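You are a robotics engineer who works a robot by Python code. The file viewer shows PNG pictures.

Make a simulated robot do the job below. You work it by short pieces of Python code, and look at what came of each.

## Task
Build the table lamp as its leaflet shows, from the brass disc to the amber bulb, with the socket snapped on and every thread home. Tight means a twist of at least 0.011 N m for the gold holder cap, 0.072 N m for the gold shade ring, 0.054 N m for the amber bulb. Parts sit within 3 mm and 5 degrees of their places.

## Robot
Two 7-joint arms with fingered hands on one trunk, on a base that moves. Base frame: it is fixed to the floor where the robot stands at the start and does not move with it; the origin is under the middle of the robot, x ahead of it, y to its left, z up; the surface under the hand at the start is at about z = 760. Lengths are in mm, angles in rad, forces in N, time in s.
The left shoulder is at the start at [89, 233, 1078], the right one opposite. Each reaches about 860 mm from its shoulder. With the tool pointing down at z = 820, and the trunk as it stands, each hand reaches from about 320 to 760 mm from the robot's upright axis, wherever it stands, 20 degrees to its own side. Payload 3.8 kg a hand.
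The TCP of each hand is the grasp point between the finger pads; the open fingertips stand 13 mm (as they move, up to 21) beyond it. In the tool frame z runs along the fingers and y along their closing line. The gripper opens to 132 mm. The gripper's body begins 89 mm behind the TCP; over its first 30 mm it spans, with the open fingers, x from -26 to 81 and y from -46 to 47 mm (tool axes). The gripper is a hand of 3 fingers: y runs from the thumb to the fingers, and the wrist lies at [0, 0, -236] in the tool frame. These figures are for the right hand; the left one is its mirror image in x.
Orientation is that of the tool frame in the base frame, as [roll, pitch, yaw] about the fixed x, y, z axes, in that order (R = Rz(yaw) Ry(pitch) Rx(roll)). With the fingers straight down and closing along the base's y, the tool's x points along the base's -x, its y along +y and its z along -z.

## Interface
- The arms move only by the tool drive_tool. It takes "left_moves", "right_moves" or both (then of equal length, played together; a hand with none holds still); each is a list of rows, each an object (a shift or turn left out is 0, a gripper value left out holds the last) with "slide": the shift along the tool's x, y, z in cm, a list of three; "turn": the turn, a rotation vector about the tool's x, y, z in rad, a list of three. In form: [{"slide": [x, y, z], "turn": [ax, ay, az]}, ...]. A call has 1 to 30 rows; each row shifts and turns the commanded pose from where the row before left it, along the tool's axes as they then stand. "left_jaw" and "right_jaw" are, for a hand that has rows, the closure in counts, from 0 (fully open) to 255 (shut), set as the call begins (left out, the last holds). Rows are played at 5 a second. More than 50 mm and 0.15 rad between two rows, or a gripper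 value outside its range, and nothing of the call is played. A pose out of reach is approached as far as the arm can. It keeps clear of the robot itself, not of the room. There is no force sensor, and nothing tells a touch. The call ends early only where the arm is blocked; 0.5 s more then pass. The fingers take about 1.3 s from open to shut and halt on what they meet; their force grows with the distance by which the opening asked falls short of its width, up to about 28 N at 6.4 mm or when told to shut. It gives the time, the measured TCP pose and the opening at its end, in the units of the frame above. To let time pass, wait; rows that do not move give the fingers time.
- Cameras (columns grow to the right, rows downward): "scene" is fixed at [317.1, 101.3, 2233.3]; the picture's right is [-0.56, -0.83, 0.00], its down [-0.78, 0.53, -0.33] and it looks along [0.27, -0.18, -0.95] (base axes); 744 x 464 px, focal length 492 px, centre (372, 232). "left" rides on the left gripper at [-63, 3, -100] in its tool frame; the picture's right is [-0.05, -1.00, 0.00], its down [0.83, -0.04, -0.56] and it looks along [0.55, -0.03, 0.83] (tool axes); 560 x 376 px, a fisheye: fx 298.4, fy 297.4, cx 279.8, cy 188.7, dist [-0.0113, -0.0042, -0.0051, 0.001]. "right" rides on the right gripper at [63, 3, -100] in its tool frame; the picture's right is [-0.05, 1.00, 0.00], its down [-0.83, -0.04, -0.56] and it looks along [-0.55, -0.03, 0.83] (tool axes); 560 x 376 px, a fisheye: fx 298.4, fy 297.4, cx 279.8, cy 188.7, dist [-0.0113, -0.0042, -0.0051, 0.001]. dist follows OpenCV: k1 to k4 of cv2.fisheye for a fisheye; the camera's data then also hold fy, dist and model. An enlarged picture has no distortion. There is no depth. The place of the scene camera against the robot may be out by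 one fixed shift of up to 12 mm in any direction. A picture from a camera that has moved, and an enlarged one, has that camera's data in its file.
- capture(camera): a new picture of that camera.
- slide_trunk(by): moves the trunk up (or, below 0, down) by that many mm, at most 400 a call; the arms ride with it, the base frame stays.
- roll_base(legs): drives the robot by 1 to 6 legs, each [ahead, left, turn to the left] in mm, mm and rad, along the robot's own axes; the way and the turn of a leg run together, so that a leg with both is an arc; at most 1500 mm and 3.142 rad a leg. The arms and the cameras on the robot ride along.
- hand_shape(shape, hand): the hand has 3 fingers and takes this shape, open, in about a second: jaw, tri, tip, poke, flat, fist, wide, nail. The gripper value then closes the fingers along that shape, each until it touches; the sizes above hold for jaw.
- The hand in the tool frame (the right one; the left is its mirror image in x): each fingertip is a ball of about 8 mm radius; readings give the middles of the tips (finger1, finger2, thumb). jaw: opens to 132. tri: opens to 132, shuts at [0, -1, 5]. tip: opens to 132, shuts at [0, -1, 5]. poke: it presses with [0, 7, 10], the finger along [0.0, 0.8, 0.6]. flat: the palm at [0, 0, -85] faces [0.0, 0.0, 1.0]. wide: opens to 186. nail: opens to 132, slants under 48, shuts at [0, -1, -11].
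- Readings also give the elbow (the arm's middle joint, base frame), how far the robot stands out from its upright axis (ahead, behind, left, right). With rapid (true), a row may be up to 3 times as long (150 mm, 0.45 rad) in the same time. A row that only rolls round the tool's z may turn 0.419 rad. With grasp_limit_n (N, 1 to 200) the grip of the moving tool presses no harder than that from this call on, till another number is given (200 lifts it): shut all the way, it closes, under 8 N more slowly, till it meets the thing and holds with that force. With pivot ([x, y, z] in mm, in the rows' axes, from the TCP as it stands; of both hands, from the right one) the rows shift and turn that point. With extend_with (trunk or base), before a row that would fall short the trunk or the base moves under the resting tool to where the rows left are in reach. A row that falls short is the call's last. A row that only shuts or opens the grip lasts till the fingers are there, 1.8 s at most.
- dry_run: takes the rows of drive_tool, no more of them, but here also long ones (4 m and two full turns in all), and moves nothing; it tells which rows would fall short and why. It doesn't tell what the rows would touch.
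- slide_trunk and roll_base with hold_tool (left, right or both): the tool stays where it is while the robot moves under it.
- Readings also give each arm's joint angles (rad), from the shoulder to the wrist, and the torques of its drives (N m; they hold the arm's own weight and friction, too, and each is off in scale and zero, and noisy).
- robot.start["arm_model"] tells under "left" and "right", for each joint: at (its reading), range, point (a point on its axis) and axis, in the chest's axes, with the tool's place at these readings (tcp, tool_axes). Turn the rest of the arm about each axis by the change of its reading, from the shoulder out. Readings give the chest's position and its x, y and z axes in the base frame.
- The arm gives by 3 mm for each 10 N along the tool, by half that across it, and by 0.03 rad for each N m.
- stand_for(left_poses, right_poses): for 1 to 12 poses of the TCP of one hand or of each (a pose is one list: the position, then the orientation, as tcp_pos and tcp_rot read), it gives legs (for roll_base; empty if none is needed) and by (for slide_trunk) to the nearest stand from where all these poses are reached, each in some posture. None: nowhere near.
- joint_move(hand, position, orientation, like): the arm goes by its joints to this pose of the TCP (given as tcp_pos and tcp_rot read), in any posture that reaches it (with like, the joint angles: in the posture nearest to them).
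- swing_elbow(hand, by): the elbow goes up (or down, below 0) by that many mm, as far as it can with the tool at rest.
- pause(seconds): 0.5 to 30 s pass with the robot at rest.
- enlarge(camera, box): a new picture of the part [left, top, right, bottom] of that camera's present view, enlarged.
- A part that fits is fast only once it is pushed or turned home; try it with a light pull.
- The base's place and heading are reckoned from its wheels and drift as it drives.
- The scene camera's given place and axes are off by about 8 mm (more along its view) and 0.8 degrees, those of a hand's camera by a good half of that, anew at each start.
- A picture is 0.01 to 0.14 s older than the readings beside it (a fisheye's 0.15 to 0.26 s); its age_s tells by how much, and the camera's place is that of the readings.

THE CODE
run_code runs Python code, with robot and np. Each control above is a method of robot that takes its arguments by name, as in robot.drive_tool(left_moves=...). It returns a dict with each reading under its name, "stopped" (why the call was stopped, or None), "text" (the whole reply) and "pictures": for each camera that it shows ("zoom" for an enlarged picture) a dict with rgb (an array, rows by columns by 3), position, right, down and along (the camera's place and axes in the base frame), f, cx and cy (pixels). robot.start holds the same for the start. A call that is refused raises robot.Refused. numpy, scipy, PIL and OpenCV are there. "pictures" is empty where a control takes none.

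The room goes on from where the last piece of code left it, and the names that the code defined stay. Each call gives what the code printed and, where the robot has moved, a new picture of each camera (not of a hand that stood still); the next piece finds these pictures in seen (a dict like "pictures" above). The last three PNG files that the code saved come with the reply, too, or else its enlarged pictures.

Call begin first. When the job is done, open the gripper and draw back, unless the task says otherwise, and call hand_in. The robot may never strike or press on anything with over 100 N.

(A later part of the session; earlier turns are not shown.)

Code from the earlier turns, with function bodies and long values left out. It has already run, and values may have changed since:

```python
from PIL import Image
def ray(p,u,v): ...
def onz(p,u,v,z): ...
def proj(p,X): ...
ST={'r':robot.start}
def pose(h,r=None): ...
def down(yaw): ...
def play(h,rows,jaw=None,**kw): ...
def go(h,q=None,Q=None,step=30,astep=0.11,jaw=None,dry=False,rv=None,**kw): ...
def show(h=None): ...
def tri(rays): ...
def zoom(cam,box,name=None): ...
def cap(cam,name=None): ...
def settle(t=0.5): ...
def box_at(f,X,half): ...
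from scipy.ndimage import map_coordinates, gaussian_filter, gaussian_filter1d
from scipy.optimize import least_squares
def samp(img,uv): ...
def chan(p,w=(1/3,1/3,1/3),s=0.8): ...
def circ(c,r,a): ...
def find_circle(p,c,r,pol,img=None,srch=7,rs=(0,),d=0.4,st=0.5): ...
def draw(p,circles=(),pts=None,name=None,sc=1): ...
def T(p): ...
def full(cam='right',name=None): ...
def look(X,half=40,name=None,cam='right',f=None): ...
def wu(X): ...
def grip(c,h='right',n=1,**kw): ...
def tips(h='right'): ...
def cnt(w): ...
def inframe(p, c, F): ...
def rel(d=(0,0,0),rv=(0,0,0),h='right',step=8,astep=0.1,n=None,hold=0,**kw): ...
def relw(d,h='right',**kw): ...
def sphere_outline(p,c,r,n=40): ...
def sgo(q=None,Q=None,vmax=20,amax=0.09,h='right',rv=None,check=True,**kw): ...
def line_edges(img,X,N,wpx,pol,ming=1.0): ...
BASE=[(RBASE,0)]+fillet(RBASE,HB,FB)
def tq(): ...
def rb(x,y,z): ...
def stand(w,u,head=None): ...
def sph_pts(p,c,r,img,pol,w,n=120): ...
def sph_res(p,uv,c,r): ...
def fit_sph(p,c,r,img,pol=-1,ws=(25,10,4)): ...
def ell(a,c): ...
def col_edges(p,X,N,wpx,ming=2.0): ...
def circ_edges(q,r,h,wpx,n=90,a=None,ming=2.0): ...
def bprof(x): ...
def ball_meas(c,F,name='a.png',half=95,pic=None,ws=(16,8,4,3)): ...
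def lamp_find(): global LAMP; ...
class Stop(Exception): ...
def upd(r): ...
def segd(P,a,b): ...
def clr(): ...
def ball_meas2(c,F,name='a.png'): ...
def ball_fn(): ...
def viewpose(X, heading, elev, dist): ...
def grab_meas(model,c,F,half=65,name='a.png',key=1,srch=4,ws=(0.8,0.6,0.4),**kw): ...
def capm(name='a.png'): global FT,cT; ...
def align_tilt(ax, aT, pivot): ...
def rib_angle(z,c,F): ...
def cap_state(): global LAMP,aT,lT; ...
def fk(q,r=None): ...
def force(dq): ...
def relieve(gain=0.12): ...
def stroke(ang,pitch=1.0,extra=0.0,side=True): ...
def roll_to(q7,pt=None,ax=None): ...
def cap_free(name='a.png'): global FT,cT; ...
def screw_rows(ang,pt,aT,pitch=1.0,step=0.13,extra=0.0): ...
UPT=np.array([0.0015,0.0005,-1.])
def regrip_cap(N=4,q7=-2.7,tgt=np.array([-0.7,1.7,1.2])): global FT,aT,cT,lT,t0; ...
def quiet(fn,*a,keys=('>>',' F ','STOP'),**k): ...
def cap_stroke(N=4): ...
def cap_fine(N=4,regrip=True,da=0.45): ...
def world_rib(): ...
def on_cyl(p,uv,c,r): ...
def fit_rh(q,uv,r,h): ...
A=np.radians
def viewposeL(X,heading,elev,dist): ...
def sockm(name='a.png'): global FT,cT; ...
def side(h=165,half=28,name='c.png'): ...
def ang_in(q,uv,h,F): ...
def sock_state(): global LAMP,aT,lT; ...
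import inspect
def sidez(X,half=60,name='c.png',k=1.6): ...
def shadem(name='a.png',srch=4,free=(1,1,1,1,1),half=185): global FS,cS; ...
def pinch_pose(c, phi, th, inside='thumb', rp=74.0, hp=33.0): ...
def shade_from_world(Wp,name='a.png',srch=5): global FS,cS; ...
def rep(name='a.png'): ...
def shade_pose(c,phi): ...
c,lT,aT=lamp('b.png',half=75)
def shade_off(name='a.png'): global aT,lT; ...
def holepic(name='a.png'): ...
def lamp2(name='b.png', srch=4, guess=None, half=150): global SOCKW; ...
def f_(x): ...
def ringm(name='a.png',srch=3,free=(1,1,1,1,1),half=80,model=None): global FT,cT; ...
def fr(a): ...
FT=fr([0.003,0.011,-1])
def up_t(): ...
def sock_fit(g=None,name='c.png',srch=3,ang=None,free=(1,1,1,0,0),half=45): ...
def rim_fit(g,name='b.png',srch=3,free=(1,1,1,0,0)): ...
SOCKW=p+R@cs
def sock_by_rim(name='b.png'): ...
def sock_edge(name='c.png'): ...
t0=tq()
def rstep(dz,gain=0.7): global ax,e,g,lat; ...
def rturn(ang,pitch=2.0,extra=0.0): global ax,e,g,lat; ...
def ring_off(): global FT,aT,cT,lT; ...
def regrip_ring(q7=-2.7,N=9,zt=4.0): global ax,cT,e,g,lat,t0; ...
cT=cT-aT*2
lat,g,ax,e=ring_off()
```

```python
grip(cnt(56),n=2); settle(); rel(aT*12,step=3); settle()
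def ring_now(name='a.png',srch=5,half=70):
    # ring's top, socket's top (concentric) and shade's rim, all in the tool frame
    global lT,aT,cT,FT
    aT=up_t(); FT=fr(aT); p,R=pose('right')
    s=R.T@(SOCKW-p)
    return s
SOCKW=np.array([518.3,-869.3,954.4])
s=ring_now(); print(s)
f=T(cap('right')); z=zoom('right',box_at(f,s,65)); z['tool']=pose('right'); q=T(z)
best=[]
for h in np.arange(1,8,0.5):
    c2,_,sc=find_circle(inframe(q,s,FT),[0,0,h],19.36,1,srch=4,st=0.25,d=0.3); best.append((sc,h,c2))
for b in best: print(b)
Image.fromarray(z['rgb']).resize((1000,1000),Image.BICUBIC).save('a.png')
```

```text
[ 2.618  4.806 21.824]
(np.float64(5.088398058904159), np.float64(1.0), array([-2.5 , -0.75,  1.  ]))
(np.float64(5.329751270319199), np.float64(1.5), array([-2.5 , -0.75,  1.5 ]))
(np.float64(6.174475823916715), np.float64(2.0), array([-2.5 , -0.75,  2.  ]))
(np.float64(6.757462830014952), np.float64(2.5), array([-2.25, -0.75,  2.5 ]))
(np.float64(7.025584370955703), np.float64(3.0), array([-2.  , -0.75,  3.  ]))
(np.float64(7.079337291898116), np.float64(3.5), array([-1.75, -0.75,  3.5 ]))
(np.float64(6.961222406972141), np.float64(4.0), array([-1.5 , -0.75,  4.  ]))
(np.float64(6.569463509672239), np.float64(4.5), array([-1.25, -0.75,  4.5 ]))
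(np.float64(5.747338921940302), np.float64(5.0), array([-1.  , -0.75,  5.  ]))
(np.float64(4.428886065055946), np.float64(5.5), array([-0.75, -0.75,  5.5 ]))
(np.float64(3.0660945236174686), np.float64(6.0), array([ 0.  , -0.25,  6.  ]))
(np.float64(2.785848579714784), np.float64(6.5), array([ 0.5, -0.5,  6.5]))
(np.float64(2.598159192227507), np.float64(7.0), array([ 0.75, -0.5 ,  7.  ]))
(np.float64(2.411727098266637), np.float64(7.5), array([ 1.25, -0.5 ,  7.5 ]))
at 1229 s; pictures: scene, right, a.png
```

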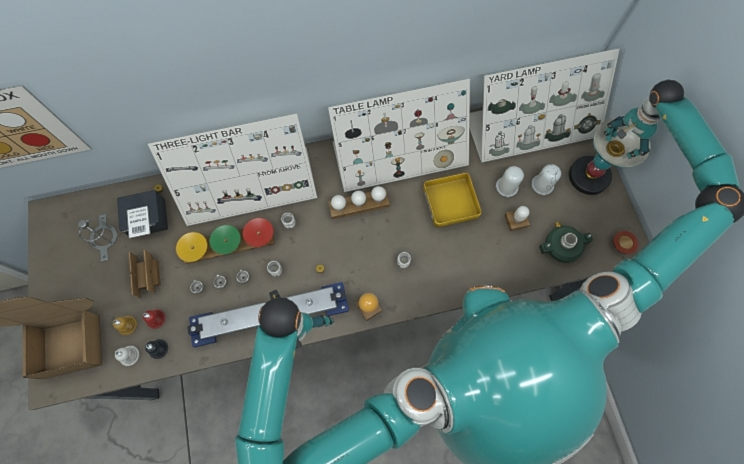

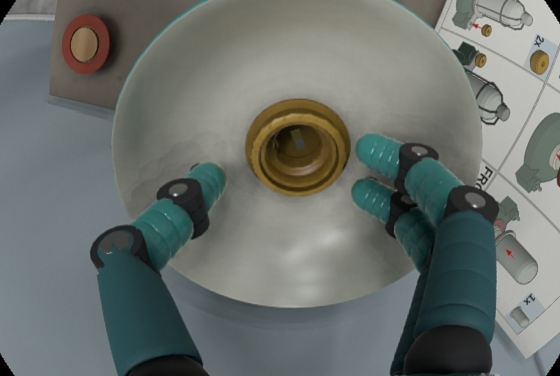

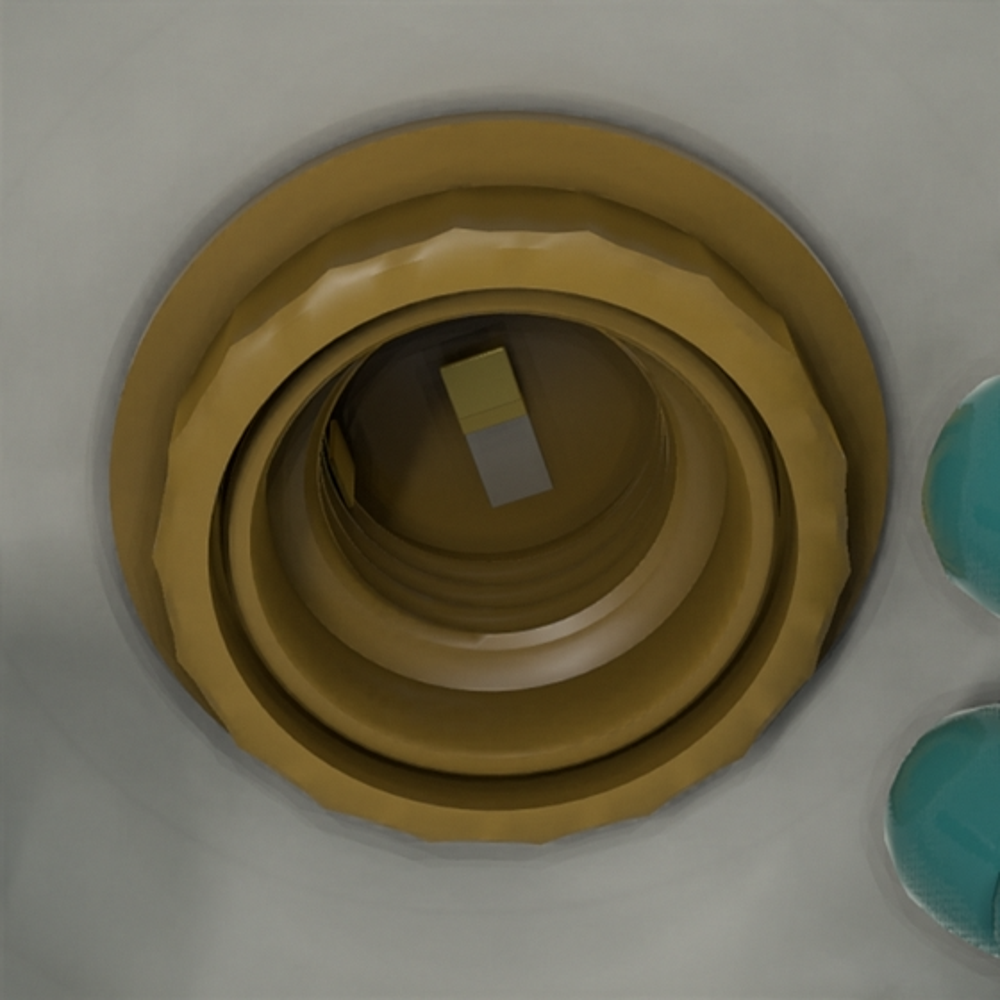

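```python
cT=s+FT@np.array([-1.75,-0.75,3.5])
def ring_off(srch=2):
    global lT,aT,cT,FT
    aT=up_t(); FT=fr(aT)
    cT,FT=quiet(lambda: grab_meas([(19.36,0,1,None)],cT,FT,half=75,name='a.png',key=0,srch=srch,free=(1,1,1,0,0)))
    lT=cT.copy(); q=inframe(T(ST['z']),cT,FT); img=chan(q)
    hs=np.arange(-6,0.1,0.1); aa=A(np.arange(110,251,3.))
    sc=[np.nanmean(samp(img,proj(q,circ([0,0,h],17.1,aa)))-samp(img,proj(q,circ([0,0,h],16.6,aa)))) for h in hs]
    h=hs[int(np.argmax(sc))]; p,R=pose('right')
    print('   ring top in tool',cT,'over socket top %.1f'%(-h),'world',p+R@cT); return np.zeros(3),h,aT,cT
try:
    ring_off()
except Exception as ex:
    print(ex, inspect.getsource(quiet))
```

```text
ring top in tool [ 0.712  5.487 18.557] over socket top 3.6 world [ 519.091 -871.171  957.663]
at 1229 s; pictures: a.png
```

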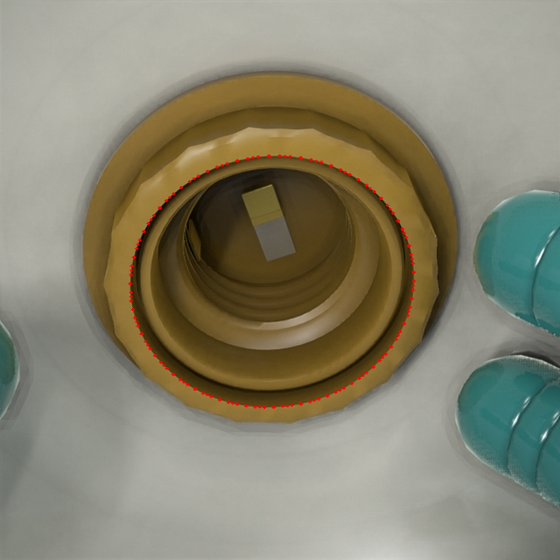

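```python
def centre_on(zt,iters=4):
    global cT
    for k in range(iters):
        d=cT-np.array([-0.9,1.2,zt])
        if np.linalg.norm(d[:2])<0.7 and abs(d[2])<0.5: break
        rel(d*[0.8,0.8,1],step=2,hold=1); settle(); cT=cT-d*[0.8,0.8,1]; ring_off(3)
centre_on(12,2)
roll_to(-2.7,lT,aT); ring_off(5)
centre_on(7,1); centre_on(3.4)
t0=tq(); grip(cnt(46),n=1,grasp_limit_n=9); grip(255,n=2,grasp_limit_n=9); settle(); print(tips(),force(tq()-t0)); ring_off()
def rturn(ang,pitch=2.5,zt=3.4):
    ex=float(np.clip(cT[2]-zt,-0.8,0.8))
    stroke(ang,pitch,ex); _,h,_,_=ring_off(); F,tw=force(tq()-t0); print('   q7',ST['r']['right_joint angles'][6],'F',F,'twist %.2f'%tw,tips()[:,1]); return h,tw
for k in range(7):
    h,tw=rturn(0.7)
    if tw>0.09: break
```

```text
ring top in tool [-1.418  2.857 12.352] over socket top 3.6 world [ 518.223 -870.665  957.912]
   ring top in tool [-0.825  2.001 11.654] over socket top 3.6 world [ 518.358 -869.399  958.221]
   ring top in tool [-1.249  3.472 11.833] over socket top 3.5 world [ 518.349 -870.571  958.118]
   ring top in tool [-0.661  1.89   6.943] over socket top 3.5 world [ 518.149 -871.709  958.13 ]
   ring top in tool [-1.61   1.111  4.11 ] over socket top 3.5 world [ 517.772 -870.503  957.578]
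   ring top in tool [-1.185  1.322  3.431] over socket top 3.5 world [ 519.428 -870.641  958.854]
[[ 12.8  26.9   4.7]
 [-12.5  28.    4.9]
 [  0.6 -28.1   3.1]] (array([ 0.248, -1.078,  1.919]), np.float64(0.0))
   ring top in tool [-1.671  1.88   3.106] over socket top 3.6 world [ 518.607 -871.481  957.873]
   ring top in tool [-1.701  1.897  3.257] over socket top 2.8 world [ 518.427 -871.352  957.626]
   q7 -2.012 F [-0.663 -0.798  1.504] twist -0.03 [ 26.9  28.  -28.1]
   ring top in tool [-1.718  1.923  3.408] over socket top 2.6 world [ 517.326 -870.543  957.275]
   q7 -1.316 F [-0.48  -0.271  1.918] twist -0.03 [ 26.9  28.  -28.1]
   ring top in tool [-1.581  2.021  3.32 ] over socket top 2.3 world [ 517.037 -868.663  959.362]
   q7 -0.618 F [ 0.18  -0.249  3.58 ] twist -0.02 [ 26.9  28.  -28.1]
   ring top in tool [-2.183  2.165  3.278] over socket top 2.0 world [ 517.188 -868.445  957.313]
   q7 0.084 F [ 1.44  -2.692  2.102] twist 0.10 [ 26.9  29.1 -28.1]
at 1255 s; pictures: scene, right, a.png
```

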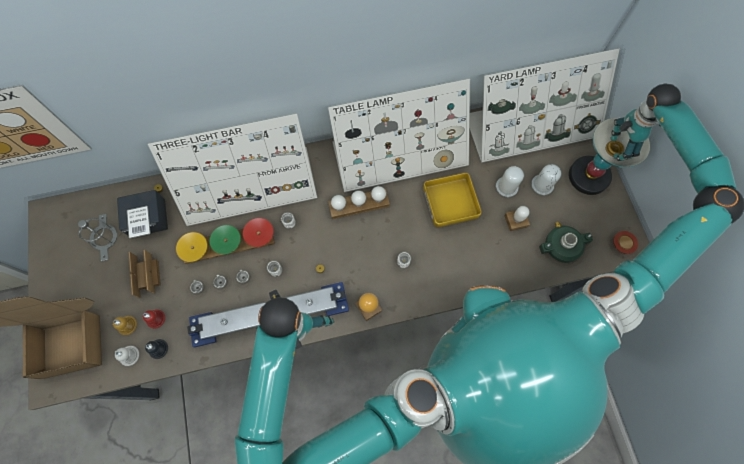

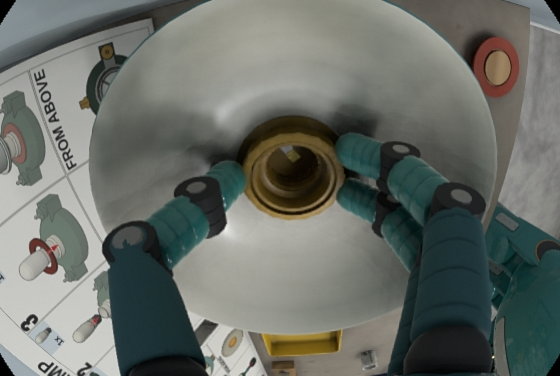

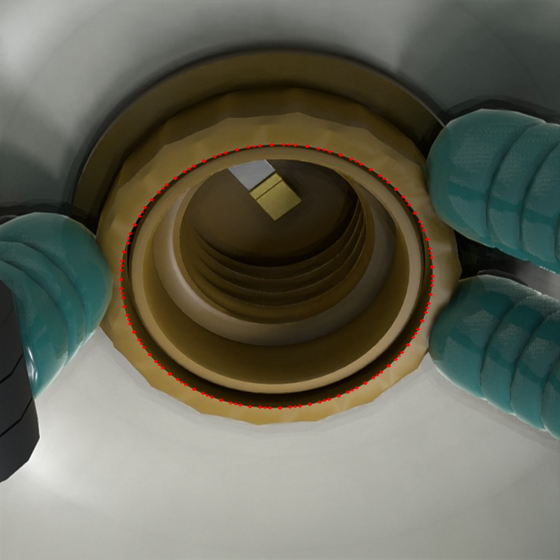

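```python
def flute(pic=None,c=None):
    q=inframe(T(ST['z'] if pic is None else pic),cT if c is None else c,FT)
    aa=A(np.arange(135,226,0.5)); img=chan(q,(1,0,-1))
    t=np.linspace(21.5,24,51); V=np.stack([samp(img,proj(q,circ([0,0,0],r_,aa))) for r_ in t],1)
    D=-gaussian_filter1d(V,1.5,axis=1,order=1); rr=t[np.argmax(D,1)]
    rr=rr-np.polyval(np.polyfit(aa,rr,2),aa)
    am={n:np.mean(rr*np.exp(-1j*n*aa)) for n in range(12,26)}
    return am
am=flute(); print({k:round(abs(v),3) for k,v in am.items()})
def q7t(n=4):
    v=[]
    for k in range(n): settle(); v.append(ST['r']['right_joint torques'][6])
    return np.mean(v)
print(t0[6],q7t())
pics=[ST['z']['rgb']]
for k in range(4):
    play('right',screw_rows(0.06,lT,aT,0,step=0.03)); settle(); ring_off(); am=flute()
    print('q7',ST['r']['right_joint angles'][6],'torque',q7t(2),'flute',[round(-np.angle(am[n])/n,3) for n in (16,18,20)],tips()[:,:2].ravel()); pics.append(ST['z']['rgb'])
Image.fromarray(np.hstack([pics[0],pics[2],pics[4]])).save('b.png')
```

```text
{12: np.float64(0.019), 13: np.float64(0.011), 14: np.float64(0.012), 15: np.float64(0.036), 16: np.float64(0.061), 17: np.float64(0.078), 18: np.float64(0.081), 19: np.float64(0.07), 20: np.float64(0.048), 21: np.float64(0.022), 22: np.float64(0.003), 23: np.float64(0.016), 24: np.float64(0.019), 25: np.float64(0.013)}
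-0.2 -0.1
   ring top in tool [-2.327  2.28   3.299] over socket top 2.0 world [ 517.225 -868.319  957.275]
q7 0.147 torque -0.05 flute [np.float64(-0.138), np.float64(-0.123), np.float64(-0.111)] [ 12.8  26.9 -11.8  29.1   0.6 -28.1]
   ring top in tool [-2.378  2.219  3.357] over socket top 2.0 world [ 517.272 -868.247  957.127]
q7 0.199 torque -0.03 flute [np.float64(-0.127), np.float64(-0.114), np.float64(-0.104)] [ 12.8  26.9 -11.8  29.1   0.6 -28.1]
   ring top in tool [-2.445  2.189  3.366] over socket top 2.0 world [ 517.329 -868.181  957.206]
q7 0.269 torque 0.030000000000000002 flute [np.float64(-0.105), np.float64(-0.095), np.float64(-0.085)] [ 12.8  26.9 -11.8  29.1   0.6 -28.1]
   ring top in tool [-2.126  2.412  3.487] over socket top 2.0 world [ 517.35  -868.159  957.206]
q7 0.325 torque 0.03 flute [np.float64(-0.053), np.float64(-0.055), np.float64(-0.053)] [ 12.8  26.9 -11.8  29.1   0.6 -28.1]
at 1266 s; pictures: scene, right, a.png, b.png
```

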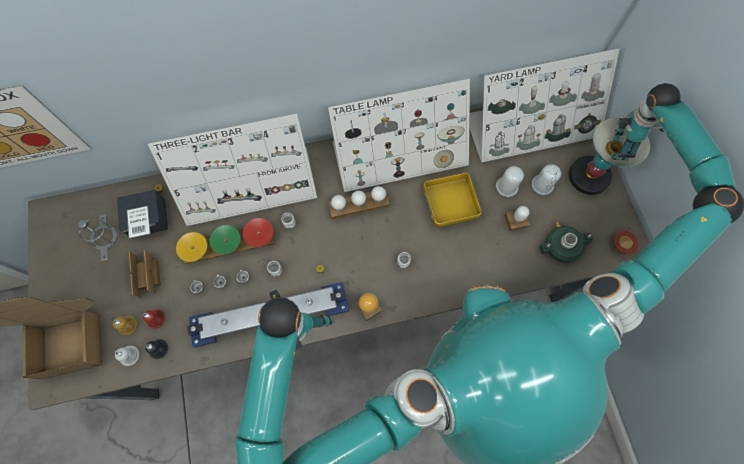

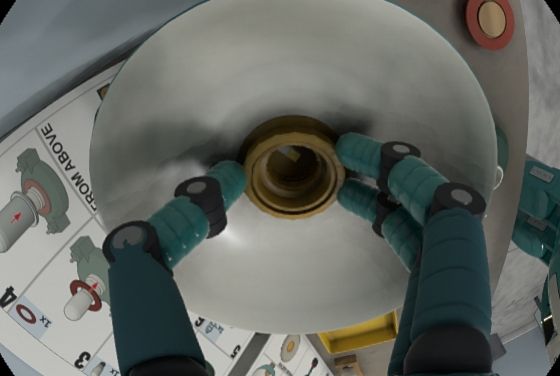

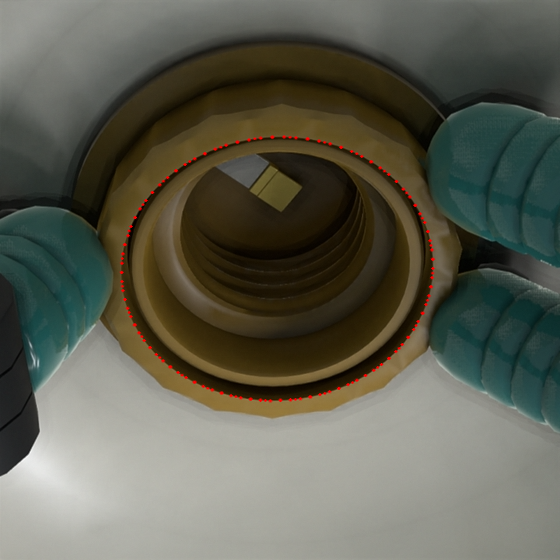

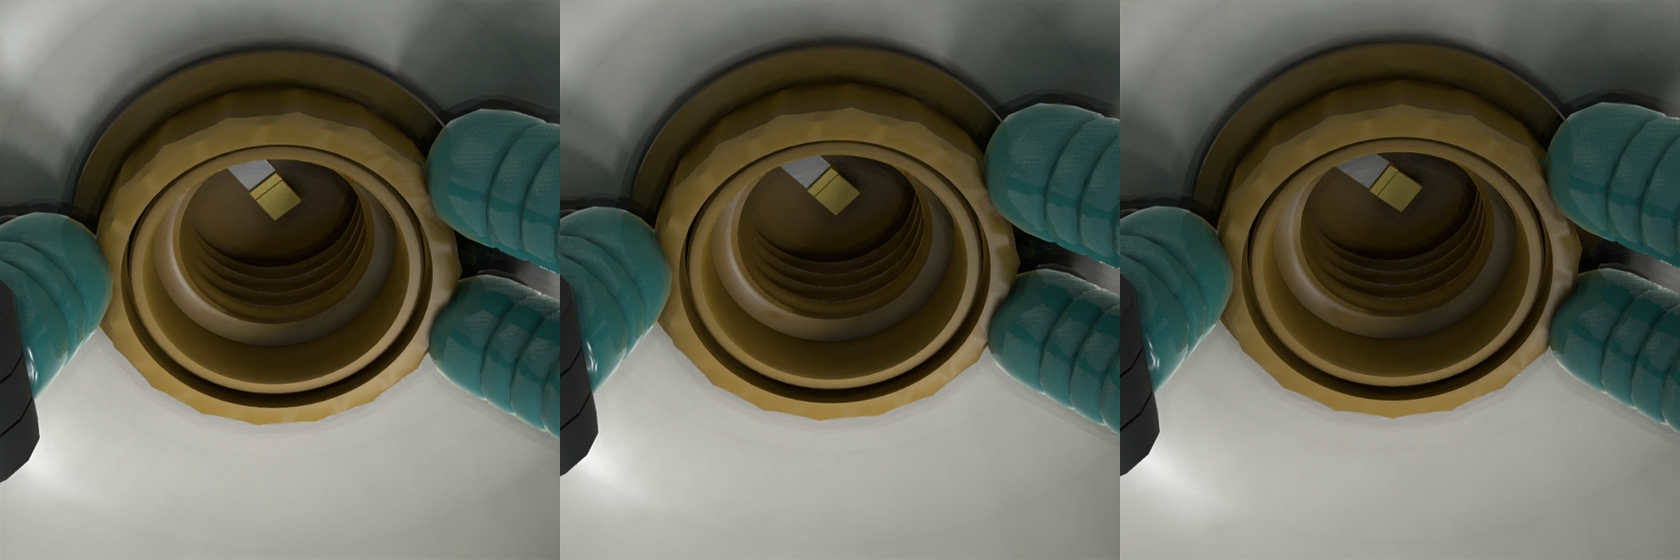

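```python
grip(cnt(55),n=2); settle(); print(q7t(2))
rel(aT*15,step=3); settle(); cT=cT-aT*15; ring_off(4)
p,R=pose('right'); SOCKW=p+R@(cT-aT*2.0)
sgo([SOCKW[0],SOCKW[1],1050],down(0.9),vmax=10); grip(0,n=1); settle()
cs=sock_fit(srch=4); cr,ar=rim_fit(cs,free=(1,1,1,1,1)); p,R=pose('right'); print('socket',p+R@cs,'rim',p+R@cr,R@ar); SOCKW=p+R@cs; RIMOFF=R@(cs-cr); print(RIMOFF)
```

```text
-0.18
   ring top in tool [-1.58   2.692 17.959] over socket top 2.0 world [ 517.057 -869.432  957.729]
in tool [-0.129  0.775 96.274] axis [-0.002 -0.006 -1.   ] err 0.046 [90]
in tool [ 0.443  1.245 60.342] axis [-0.004 -0.008 -1.   ] err 0.072 [84]
socket [ 519.55  -868.185  953.823] rim [ 518.574 -868.28   989.75 ] [0.002 0.    1.   ]
[  0.976   0.095 -35.926]
at 1275 s; pictures: scene, right, a.png, c.png, b.png
```

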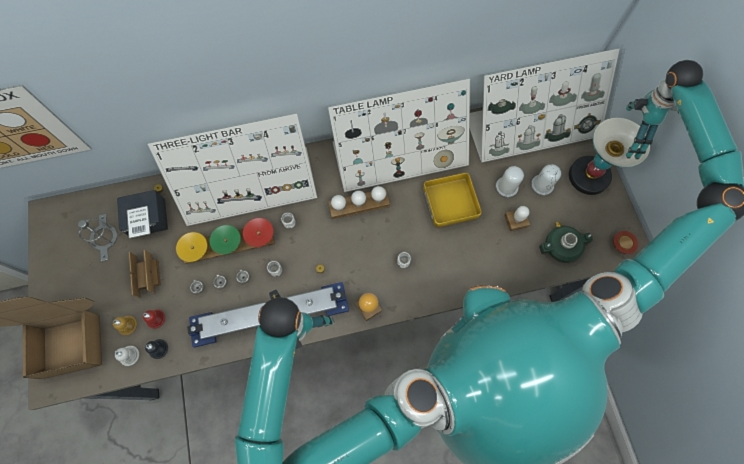

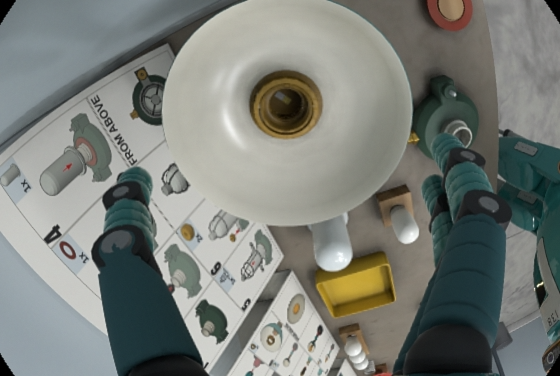

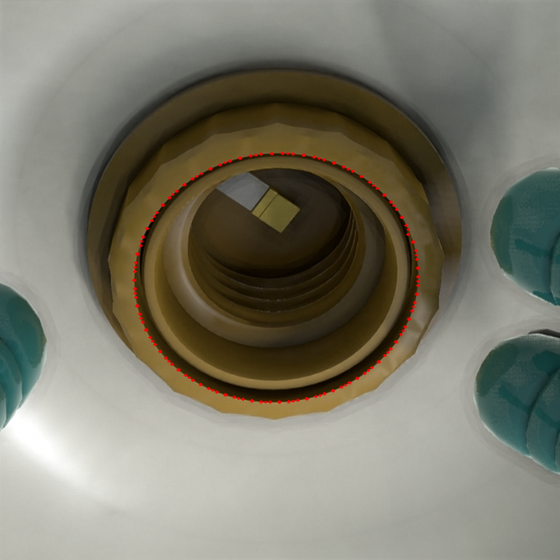

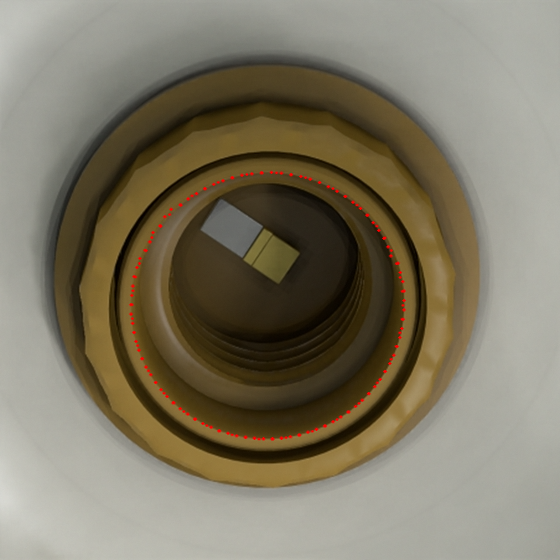

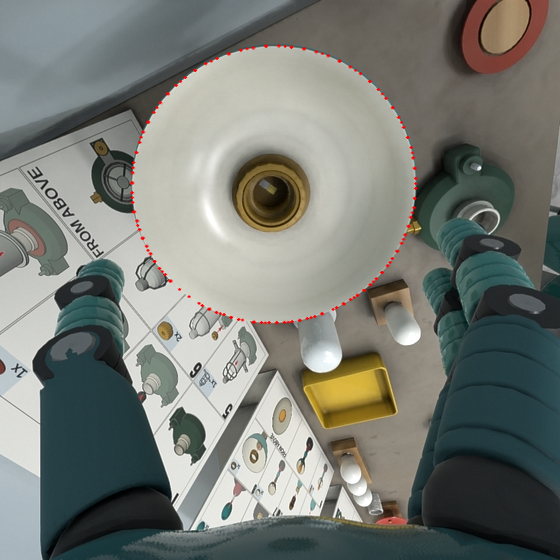

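```python
offs=[]
for yw in (0.9,2.4):
    sgo([SOCKW[0],SOCKW[1],1030],down(yw),vmax=10,amax=0.12); settle(); p,R=pose('right')
    cb,_=grab_meas([(19.36,0,1,None)],R.T@(SOCKW+[0,0,2.5]-p),fr(up_t()),half=50,name='a.png',key=0,srch=4,free=(1,1,1,0,0))
    cr,ar=rim_fit(cb-up_t()*2); offs.append(R@(cb-cr)-[0,0,2.0]); print(offs[-1],p+R@cb)
RIMOFF=np.mean(offs,0); SOCKW=p+R@cb-[0,0,2.0]; print(RIMOFF,SOCKW)
print(go('right',[SOCKW[0],SOCKW[1],1110],down(1.0),dry=True))
sgo([SOCKW[0],SOCKW[1],1060],down(1.0),vmax=10,amax=0.12)
sgo(rb(430,-250,1050),down(0.5),vmax=25); settle()
stand(254,135); settle()
f=full(name='b.png')
```

```text
in tool [-0.401 -0.778 72.296] axis [ 0.007 -0.    -1.   ] err 0.016 [90]
in tool [-0.407 -0.108 40.64 ] axis [ 0.007 -0.    -1.   ] err 0.082 [81]
[  0.417  -0.582 -33.655] [ 517.622 -868.936  957.404]
in tool [ 0.001  2.401 71.733] axis [-0.003 -0.    -1.   ] err 0.011 [90]
in tool [-1.02   2.506 40.375] axis [-0.003 -0.    -1.   ] err 0.084 [84]
[  0.744  -0.512 -33.362] [ 517.898 -868.949  957.466]
[  0.581  -0.547 -33.508] [ 517.898 -868.949  955.466]
every row is in reach
right fingertips at the last pose, as now bent (base frame): [[449.0, -840.0, 1105.0], [463.0, -820.0, 1105.0], [581.0, -910.0, 1105.0]]
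base [281.1, 25.9, -0.12] [252.968 125.08 ] [491.0, 280.0, 616.0, 550.0]
at 1294 s; pictures: scene, right, left, a.png, b.png
```

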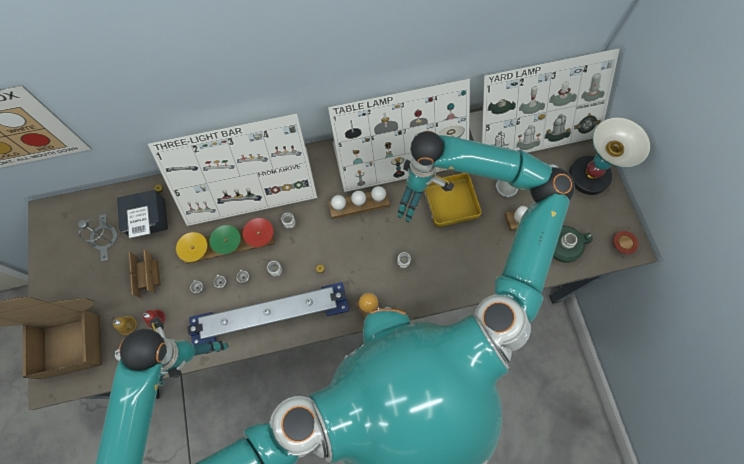

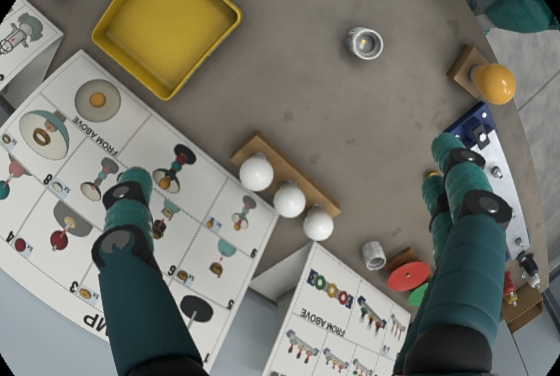

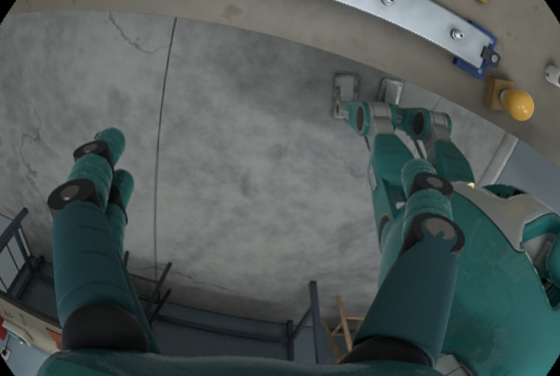

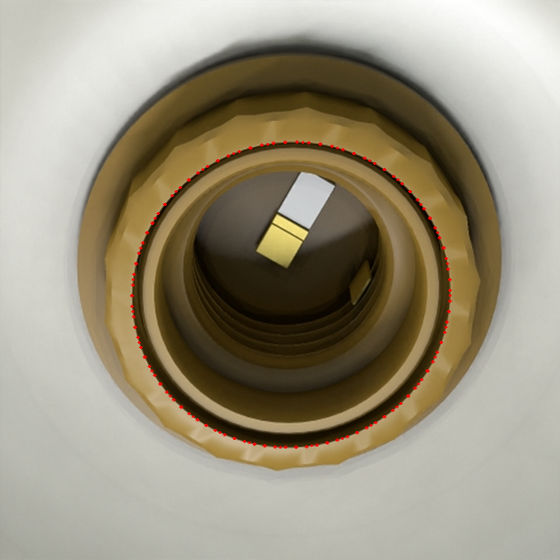

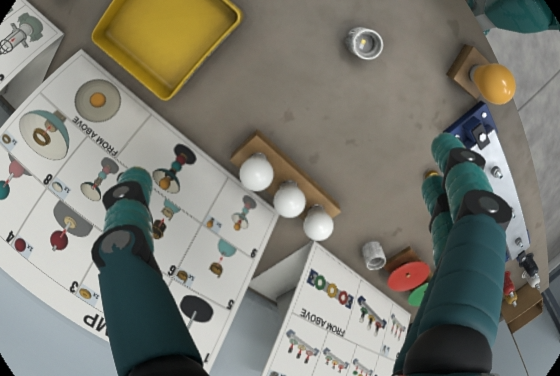

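```python
print(BASE)
BW=onz(f,493,83,845); print(BW,wu(BW))
for hh in (1.2,1.6,2.0):
    P,Q=viewpose([BW[0],BW[1],825],hh,0.35,260); print(hh,P,go('right',P,Q,dry=True)[:200])
```

```text
[(np.float64(66.06285883543664), 0), (np.float64(66.06285883543664), np.float64(20.842796917456727)), (np.float64(65.89481364591465), np.float64(22.119226856892034)), (np.float64(65.40213007930681), np.float64(23.308670205355035)), (np.float64(64.61838370647935), np.float64(24.330068364296054)), (np.float64(63.59698554753834), np.float64(25.113814737123516)), (np.float64(62.40754219907534), np.float64(25.60649830373136)), (np.float64(61.13111225964003), np.float64(25.774543493253347))]
[547.357 -43.714 845.   ] [526.378 155.716]
1.2 [ 494.487 -157.902  867.874] right hand would fall short: row 7, 8, 9, 10 (row 7: joint 4 at its end (1 is at the shoulder); short by 18.0 mm and 0.052 rad; the last pose is in reach with the trunk moved by -350.0 mm; with extend
1.6 [ 543.127 -169.477  867.874] every row is in reach
right fingertips at the last pose, as now bent (base frame): [[468.0, -179.0, 857.0], [469.0, -160.0, 871.0], [617.0, -165.0, 864.0]]
2.0 [ 592.435 -161.197  867.874] every row is in reach
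right fingertips at the last pose, as now bent (base frame): [[527.0, -199.0, 857.0], [520.0, -181.0, 871.0], [658.0, -128.0, 864.0]]
at 1294 s; pictures: scene
```

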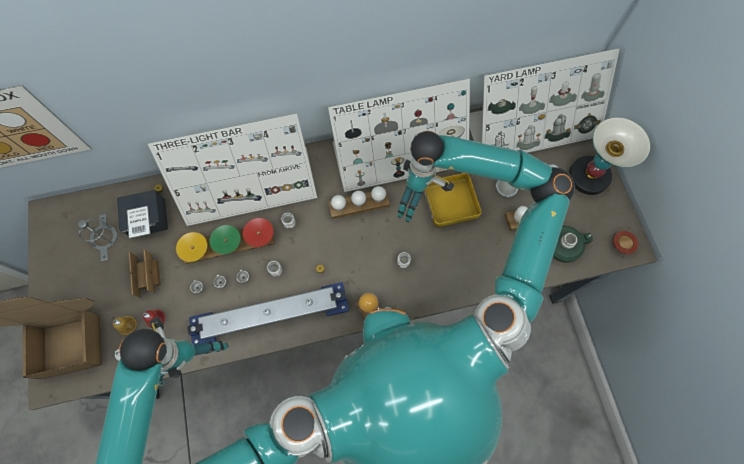

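```python
P,Q=viewpose([BW[0],BW[1],825],2.0,0.35,260)
sgo(P+[0,0,50],Q,vmax=18); sgo(P,Q,vmax=12); settle()
zb1=look([BW[0],BW[1],825],85,None); Image.fromarray(zb1['rgb'][::-1,::-1]).resize((900,900),Image.BICUBIC).save('a.png')
sgo(P+[0,0,70],Q,vmax=15)
sgo([BW[0],BW[1],940],down(1.6),vmax=15); settle(); show()
zb2=look([BW[0],BW[1],835],75,'b.png')
```

```text
left p [ 592.9  395.1 1121. ] yaw -0.119 z [-0.001  0.005 -1.   ] w 131.8 elb [355.9, 561.4, 1292.9] q [1.719, 2.107, -1.103, 2.224, -1.038, 1.747, -0.979]
right p [550.2 -43.5 941.4] yaw 1.600 z [-0.004  0.005 -1.   ] w 131.4 elb [587.6, -339.4, 1137.6] q [1.52, 0.679, -1.14, 2.302, -1.62, 1.693, 1.768]
base [281.3, 26.3, -0.12] chest [278.6, 28.7, 1170.0] [0.9729, -0.1176, -0.1991] out [413.0, 280.0, 617.0, 393.0] trunk [-465.0, 16.0] t 1307.1
at 1307 s; pictures: scene, right, a.png, b.png
```

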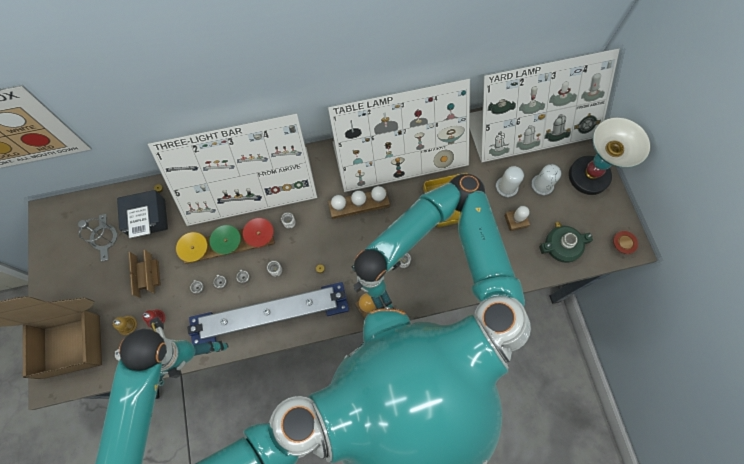

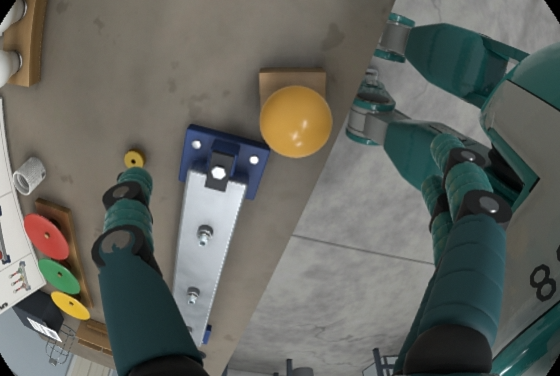

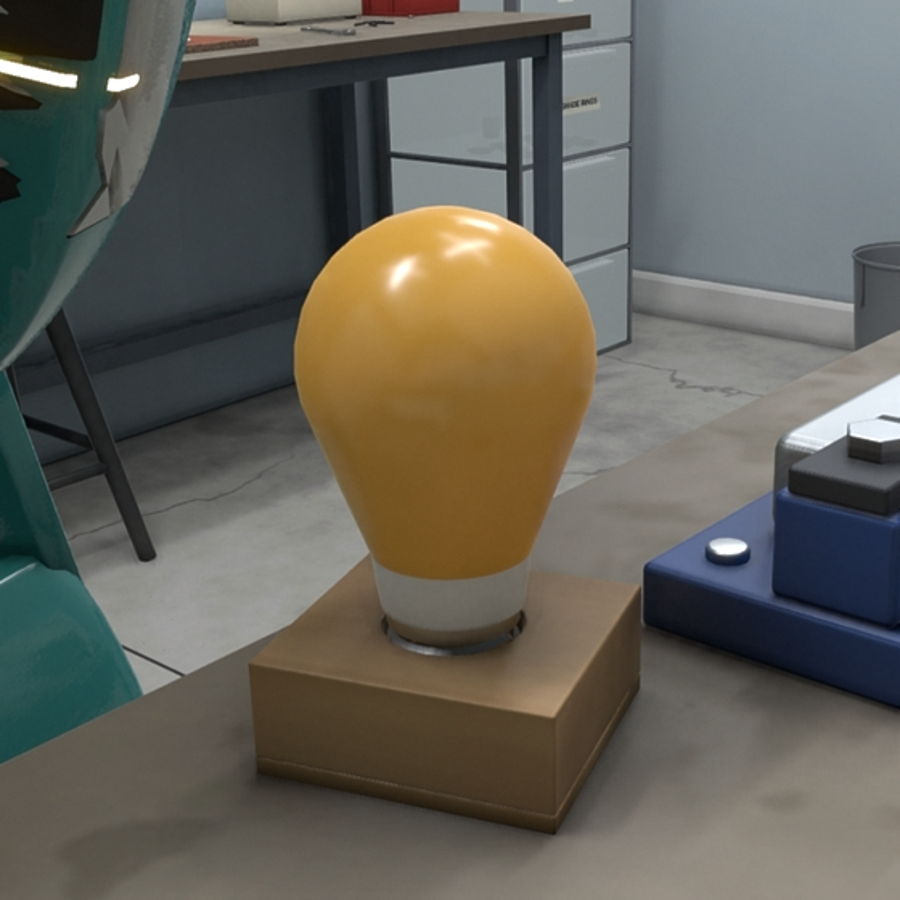

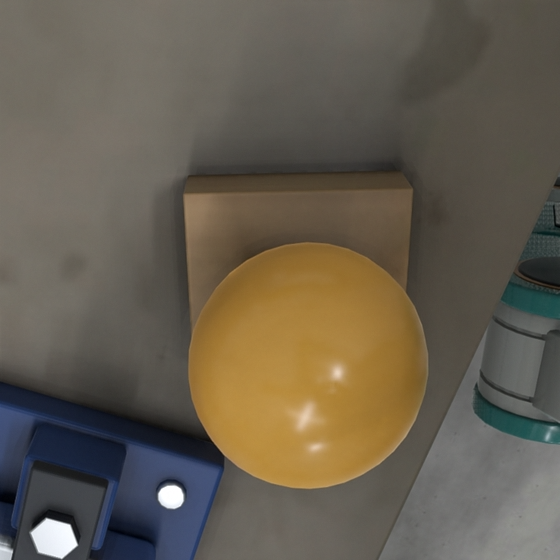

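```python
c1=np.array([560-445/900*560,560-357/900*560]); X,err=tri([ray(zb1,*c1),ray(zb2,308,366)]); print(X,err)
def sph_edges(z,c,r,w,keep=None):
    X=sphere_outline(z,c,r,120); N=X-X.mean(0); N/=np.linalg.norm(N,axis=1,keepdims=True)
    if keep is not None: m=keep(N); X,N=X[m],N[m]
    return line_edges(chan(z,(1,0,-1),0.6),X,N,w,-1,1.0)
xb=np.r_[X,29.5]
for w in (12,5,3):
    u1=sph_edges(zb1,xb[:3],xb[3],w,lambda N:N[:,1]>-0.2); u2=sph_edges(zb2,xb[:3],xb[3],w)
    s=least_squares(lambda x: np.r_[sph_res(zb1,u1,x[:3],x[3]),sph_res(zb2,u2,x[:3],x[3])],xb,loss='cauchy',f_scale=0.2); xb=s.x; print(xb,np.median(abs(s.fun)),len(u1),len(u2))
BW=xb[:3].copy(); RB=xb[3]
# profile in the plane through the axis, across the view
o=np.array(zb1['position']); n=(BW-o)*[1,1,0]; n/=np.linalg.norm(n); sx=np.cross(n,[0,0,1])
def onplane(z,u,v,X,n):
    o,d=ray(z,u,v); P=o+d*((X-o)@n)/(d@n); return P
for (u,v) in [(371,556),(530,556),(382,612),(525,610),(330,465),(572,452),(294,360),(596,352),(445,205)]:
    P=onplane(zb1,560-u/900*560,560-v/900*560,BW,n); print((u,v),round((P-BW)@sx,1),round(P[2]-BW[2],1))
for (u,v) in [(250,664),(555,717),(641,586),(257,771),(555,832)]:
    print(onz(zb1,560-u/900*560,560-v/900*560,761), onz(zb1,560-u/900*560,560-v/900*560,786))
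```

```text
[540.818 -31.12  837.795] [0.7027357740913753, 0.7027357740913437]
[540.486 -30.534 837.07   27.496] 0.11256147707443986 67 120
[540.368 -30.408 837.041  27.407] 0.0776311462559569 67 120
[540.376 -30.41  837.055  27.407] 0.08090778154236133 67 120
(371, 556) -14.3 -38.4
(530, 556) 16.0 -39.4
(382, 612) -12.7 -50.3
(525, 610) 14.9 -50.8
(330, 465) -21.1 -19.7
(572, 452) 24.0 -18.5
(294, 360) -26.6 0.8
(596, 352) 28.3 0.7
(445, 205) 1.6 28.3
[489.173 -20.326 761.   ] [513.977 -61.172 786.   ]
[558.625 -19.894 761.   ] [572.055 -60.81  786.   ]
[558.909  45.204 761.   ] [572.293  -6.373 786.   ]
[511.535 -57.725 761.   ] [532.677 -92.446 786.   ]
[570.943 -57.57  761.   ] [582.356 -92.316 786.   ]
at 1307 s; pictures: none, as the robot has not moved
```

```python
def globe(name='a.png',ws=(14,6,3),half=100):
    global cB
    f=T(cap('right')); z=zoom('right',box_at(f,cB,half)); z['tool']=pose('right'); q=T(z); c=cB.copy()
    for w in ws:
        uv=sph_edges(q,c,RB,w)
        s=least_squares(lambda x: sph_res(q,uv,x,RB),c,loss='cauchy',f_scale=0.1 if w<7 else 0.3); c=s.x
    ok=np.abs(s.fun)<0.35
    if name: draw(q,pts=uv[ok],name=name)
    cB=c; ST['z']=z; p,R=pose('right'); print('   globe in tool',c,'err %.3f n %d'%(np.median(abs(s.fun)),ok.sum()),'world',p+R@c); return c
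grip(cnt(78),n=1,grasp_limit_n=10)
sgo(BW+[0,0,55],down(1.6),vmax=10); settle(); p,R=pose('right'); cB=R.T@(BW-p); globe()
tg=np.array([-0.6,1.3,4.0])
rel(cB-tg-[0,0,16],step=6); settle(); cB=tg+[0,0,16]; globe()
for k in range(3):
    d=cB-tg
    if np.linalg.norm(d[:2])<0.6 and abs(d[2])<0.8: break
    rel(d*[0.85,0.85,1],step=4,hold=1); settle(); cB=cB-d; globe()
print(up_t()); t0=tq()
grip(cnt(60),n=2,grasp_limit_n=10); grip(255,n=2,grasp_limit_n=10); settle(); print(tips(),force(tq()-t0)); globe('b.png')
```

```text
globe in tool [ 0.984 -2.677 54.625] err 0.046 n 120 world [542.156 -29.254 837.289]
   globe in tool [-2.451  0.526 19.706] err 0.035 n 120 world [542.095 -30.383 836.39 ]
   globe in tool [-0.598  2.888  4.037] err 0.046 n 120 world [542.214 -29.589 837.049]
   globe in tool [-0.592  1.083  4.078] err 0.044 n 120 world [542.32  -29.943 837.917]
[ 0.002 -0.004 -1.   ]
[[ 12.7  31.1   4.7]
 [-11.6  31.3   4.7]
 [  0.3 -30.9   4.2]] (array([-0.142,  0.049,  0.335]), np.float64(0.0))
   globe in tool [-0.445  2.193  3.374] err 0.061 n 116 world [541.311 -30.122 838.516]
at 1319 s; pictures: scene, right, a.png, b.png
```

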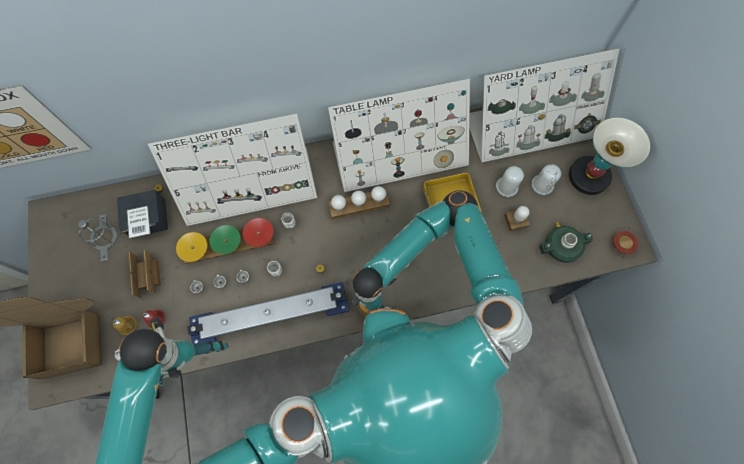

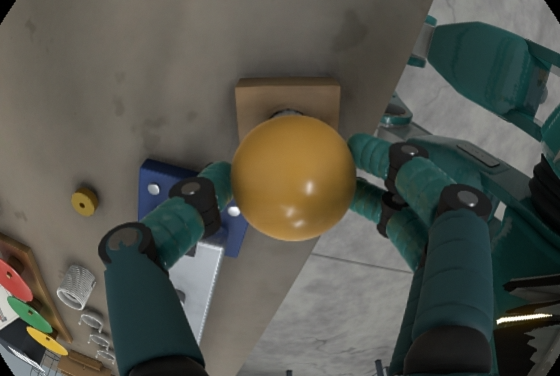

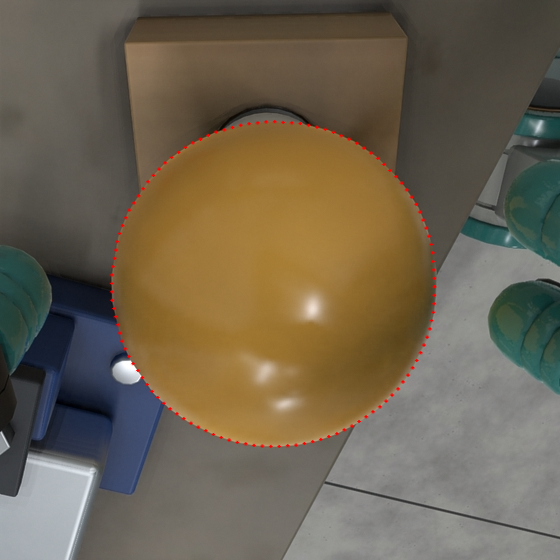

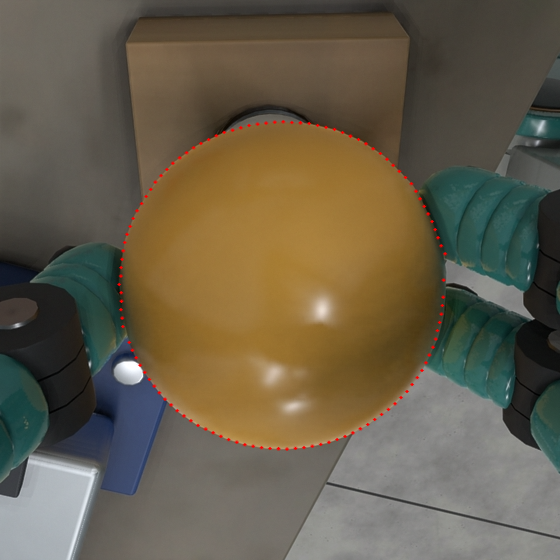

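```python
relw([0,0,8],step=2); settle(); globe(); settle(15); globe(); 
relw([0,0,10],step=2); settle(); globe()
relw([0,0,14],step=2.5); settle(); globe()
f=T(cap('right')); z=zoom('right',box_at(f,cB+[0,0,62],40),'b.png'); print(tips())
```

```text
globe in tool [-0.432  2.212  3.392] err 0.062 n 113 world [540.792 -29.034 845.398]
   globe in tool [-0.429  2.32   3.377] err 0.056 n 116 world [540.585 -29.041 845.312]
   globe in tool [-0.403  2.333  3.345] err 0.045 n 116 world [540.772 -29.867 856.344]
   globe in tool [-0.407  2.322  3.351] err 0.047 n 117 world [539.983 -29.663 868.838]
[[ 12.7  31.1   4.7]
 [-11.6  31.3   4.7]
 [  0.3 -30.9   4.2]]
at 1340 s; pictures: scene, right, a.png, b.png
```

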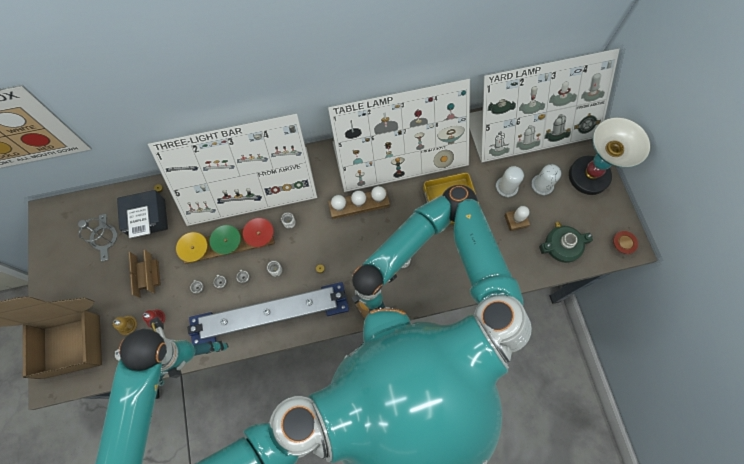

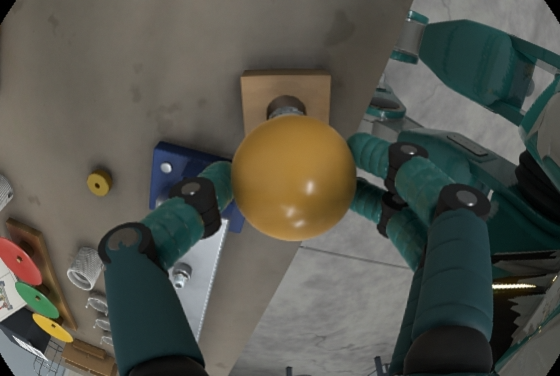

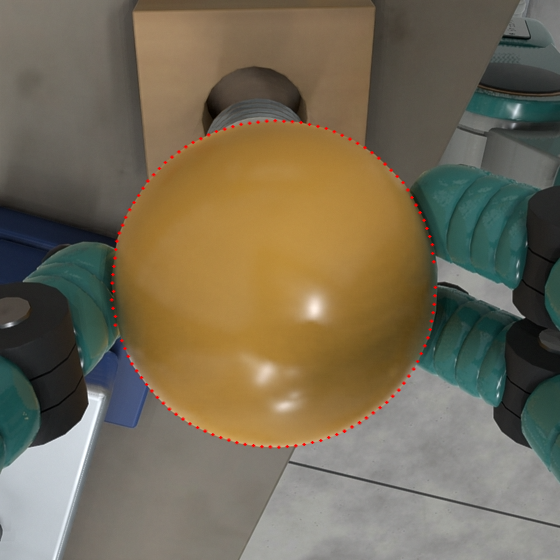

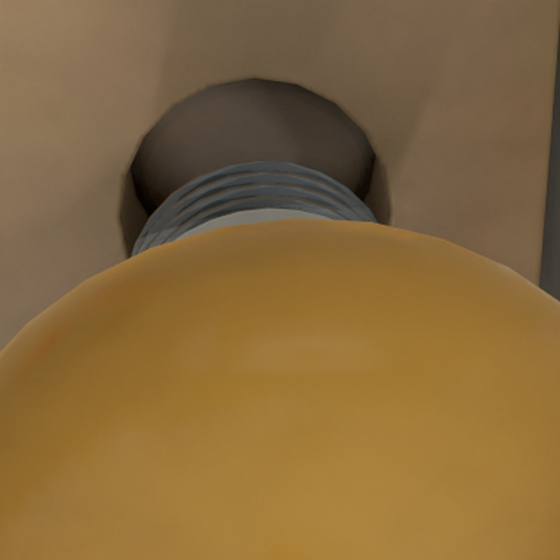

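```python
relw([0,0,25],step=6)
sgo([650,-80,930],down(1.6),vmax=10); settle(); globe()
P,Q=viewposeL([650,-80,890],-1.94,0.1,320); print(P,go('left',P,Q,dry=True))
sgo(P+[0,0,60],Q,h='left',vmax=20); sgo(P,Q,h='left',vmax=12); settle()
p,R=pose('right'); zl=sidez(p+R@(cB+[0,0,25]),62)
```

```text
globe in tool [-0.455  2.422  3.424] err 0.046 n 118 world [648.081 -80.618 925.365]
[715.575 108.804 906.169] every row is in reach
left fingertips at the last pose, as now bent (base frame): [[649.0, 139.0, 894.0], [643.0, 124.0, 913.0], [785.0, 78.0, 904.0]]
at 1354 s; pictures: scene, right, left, a.png, c.png
```

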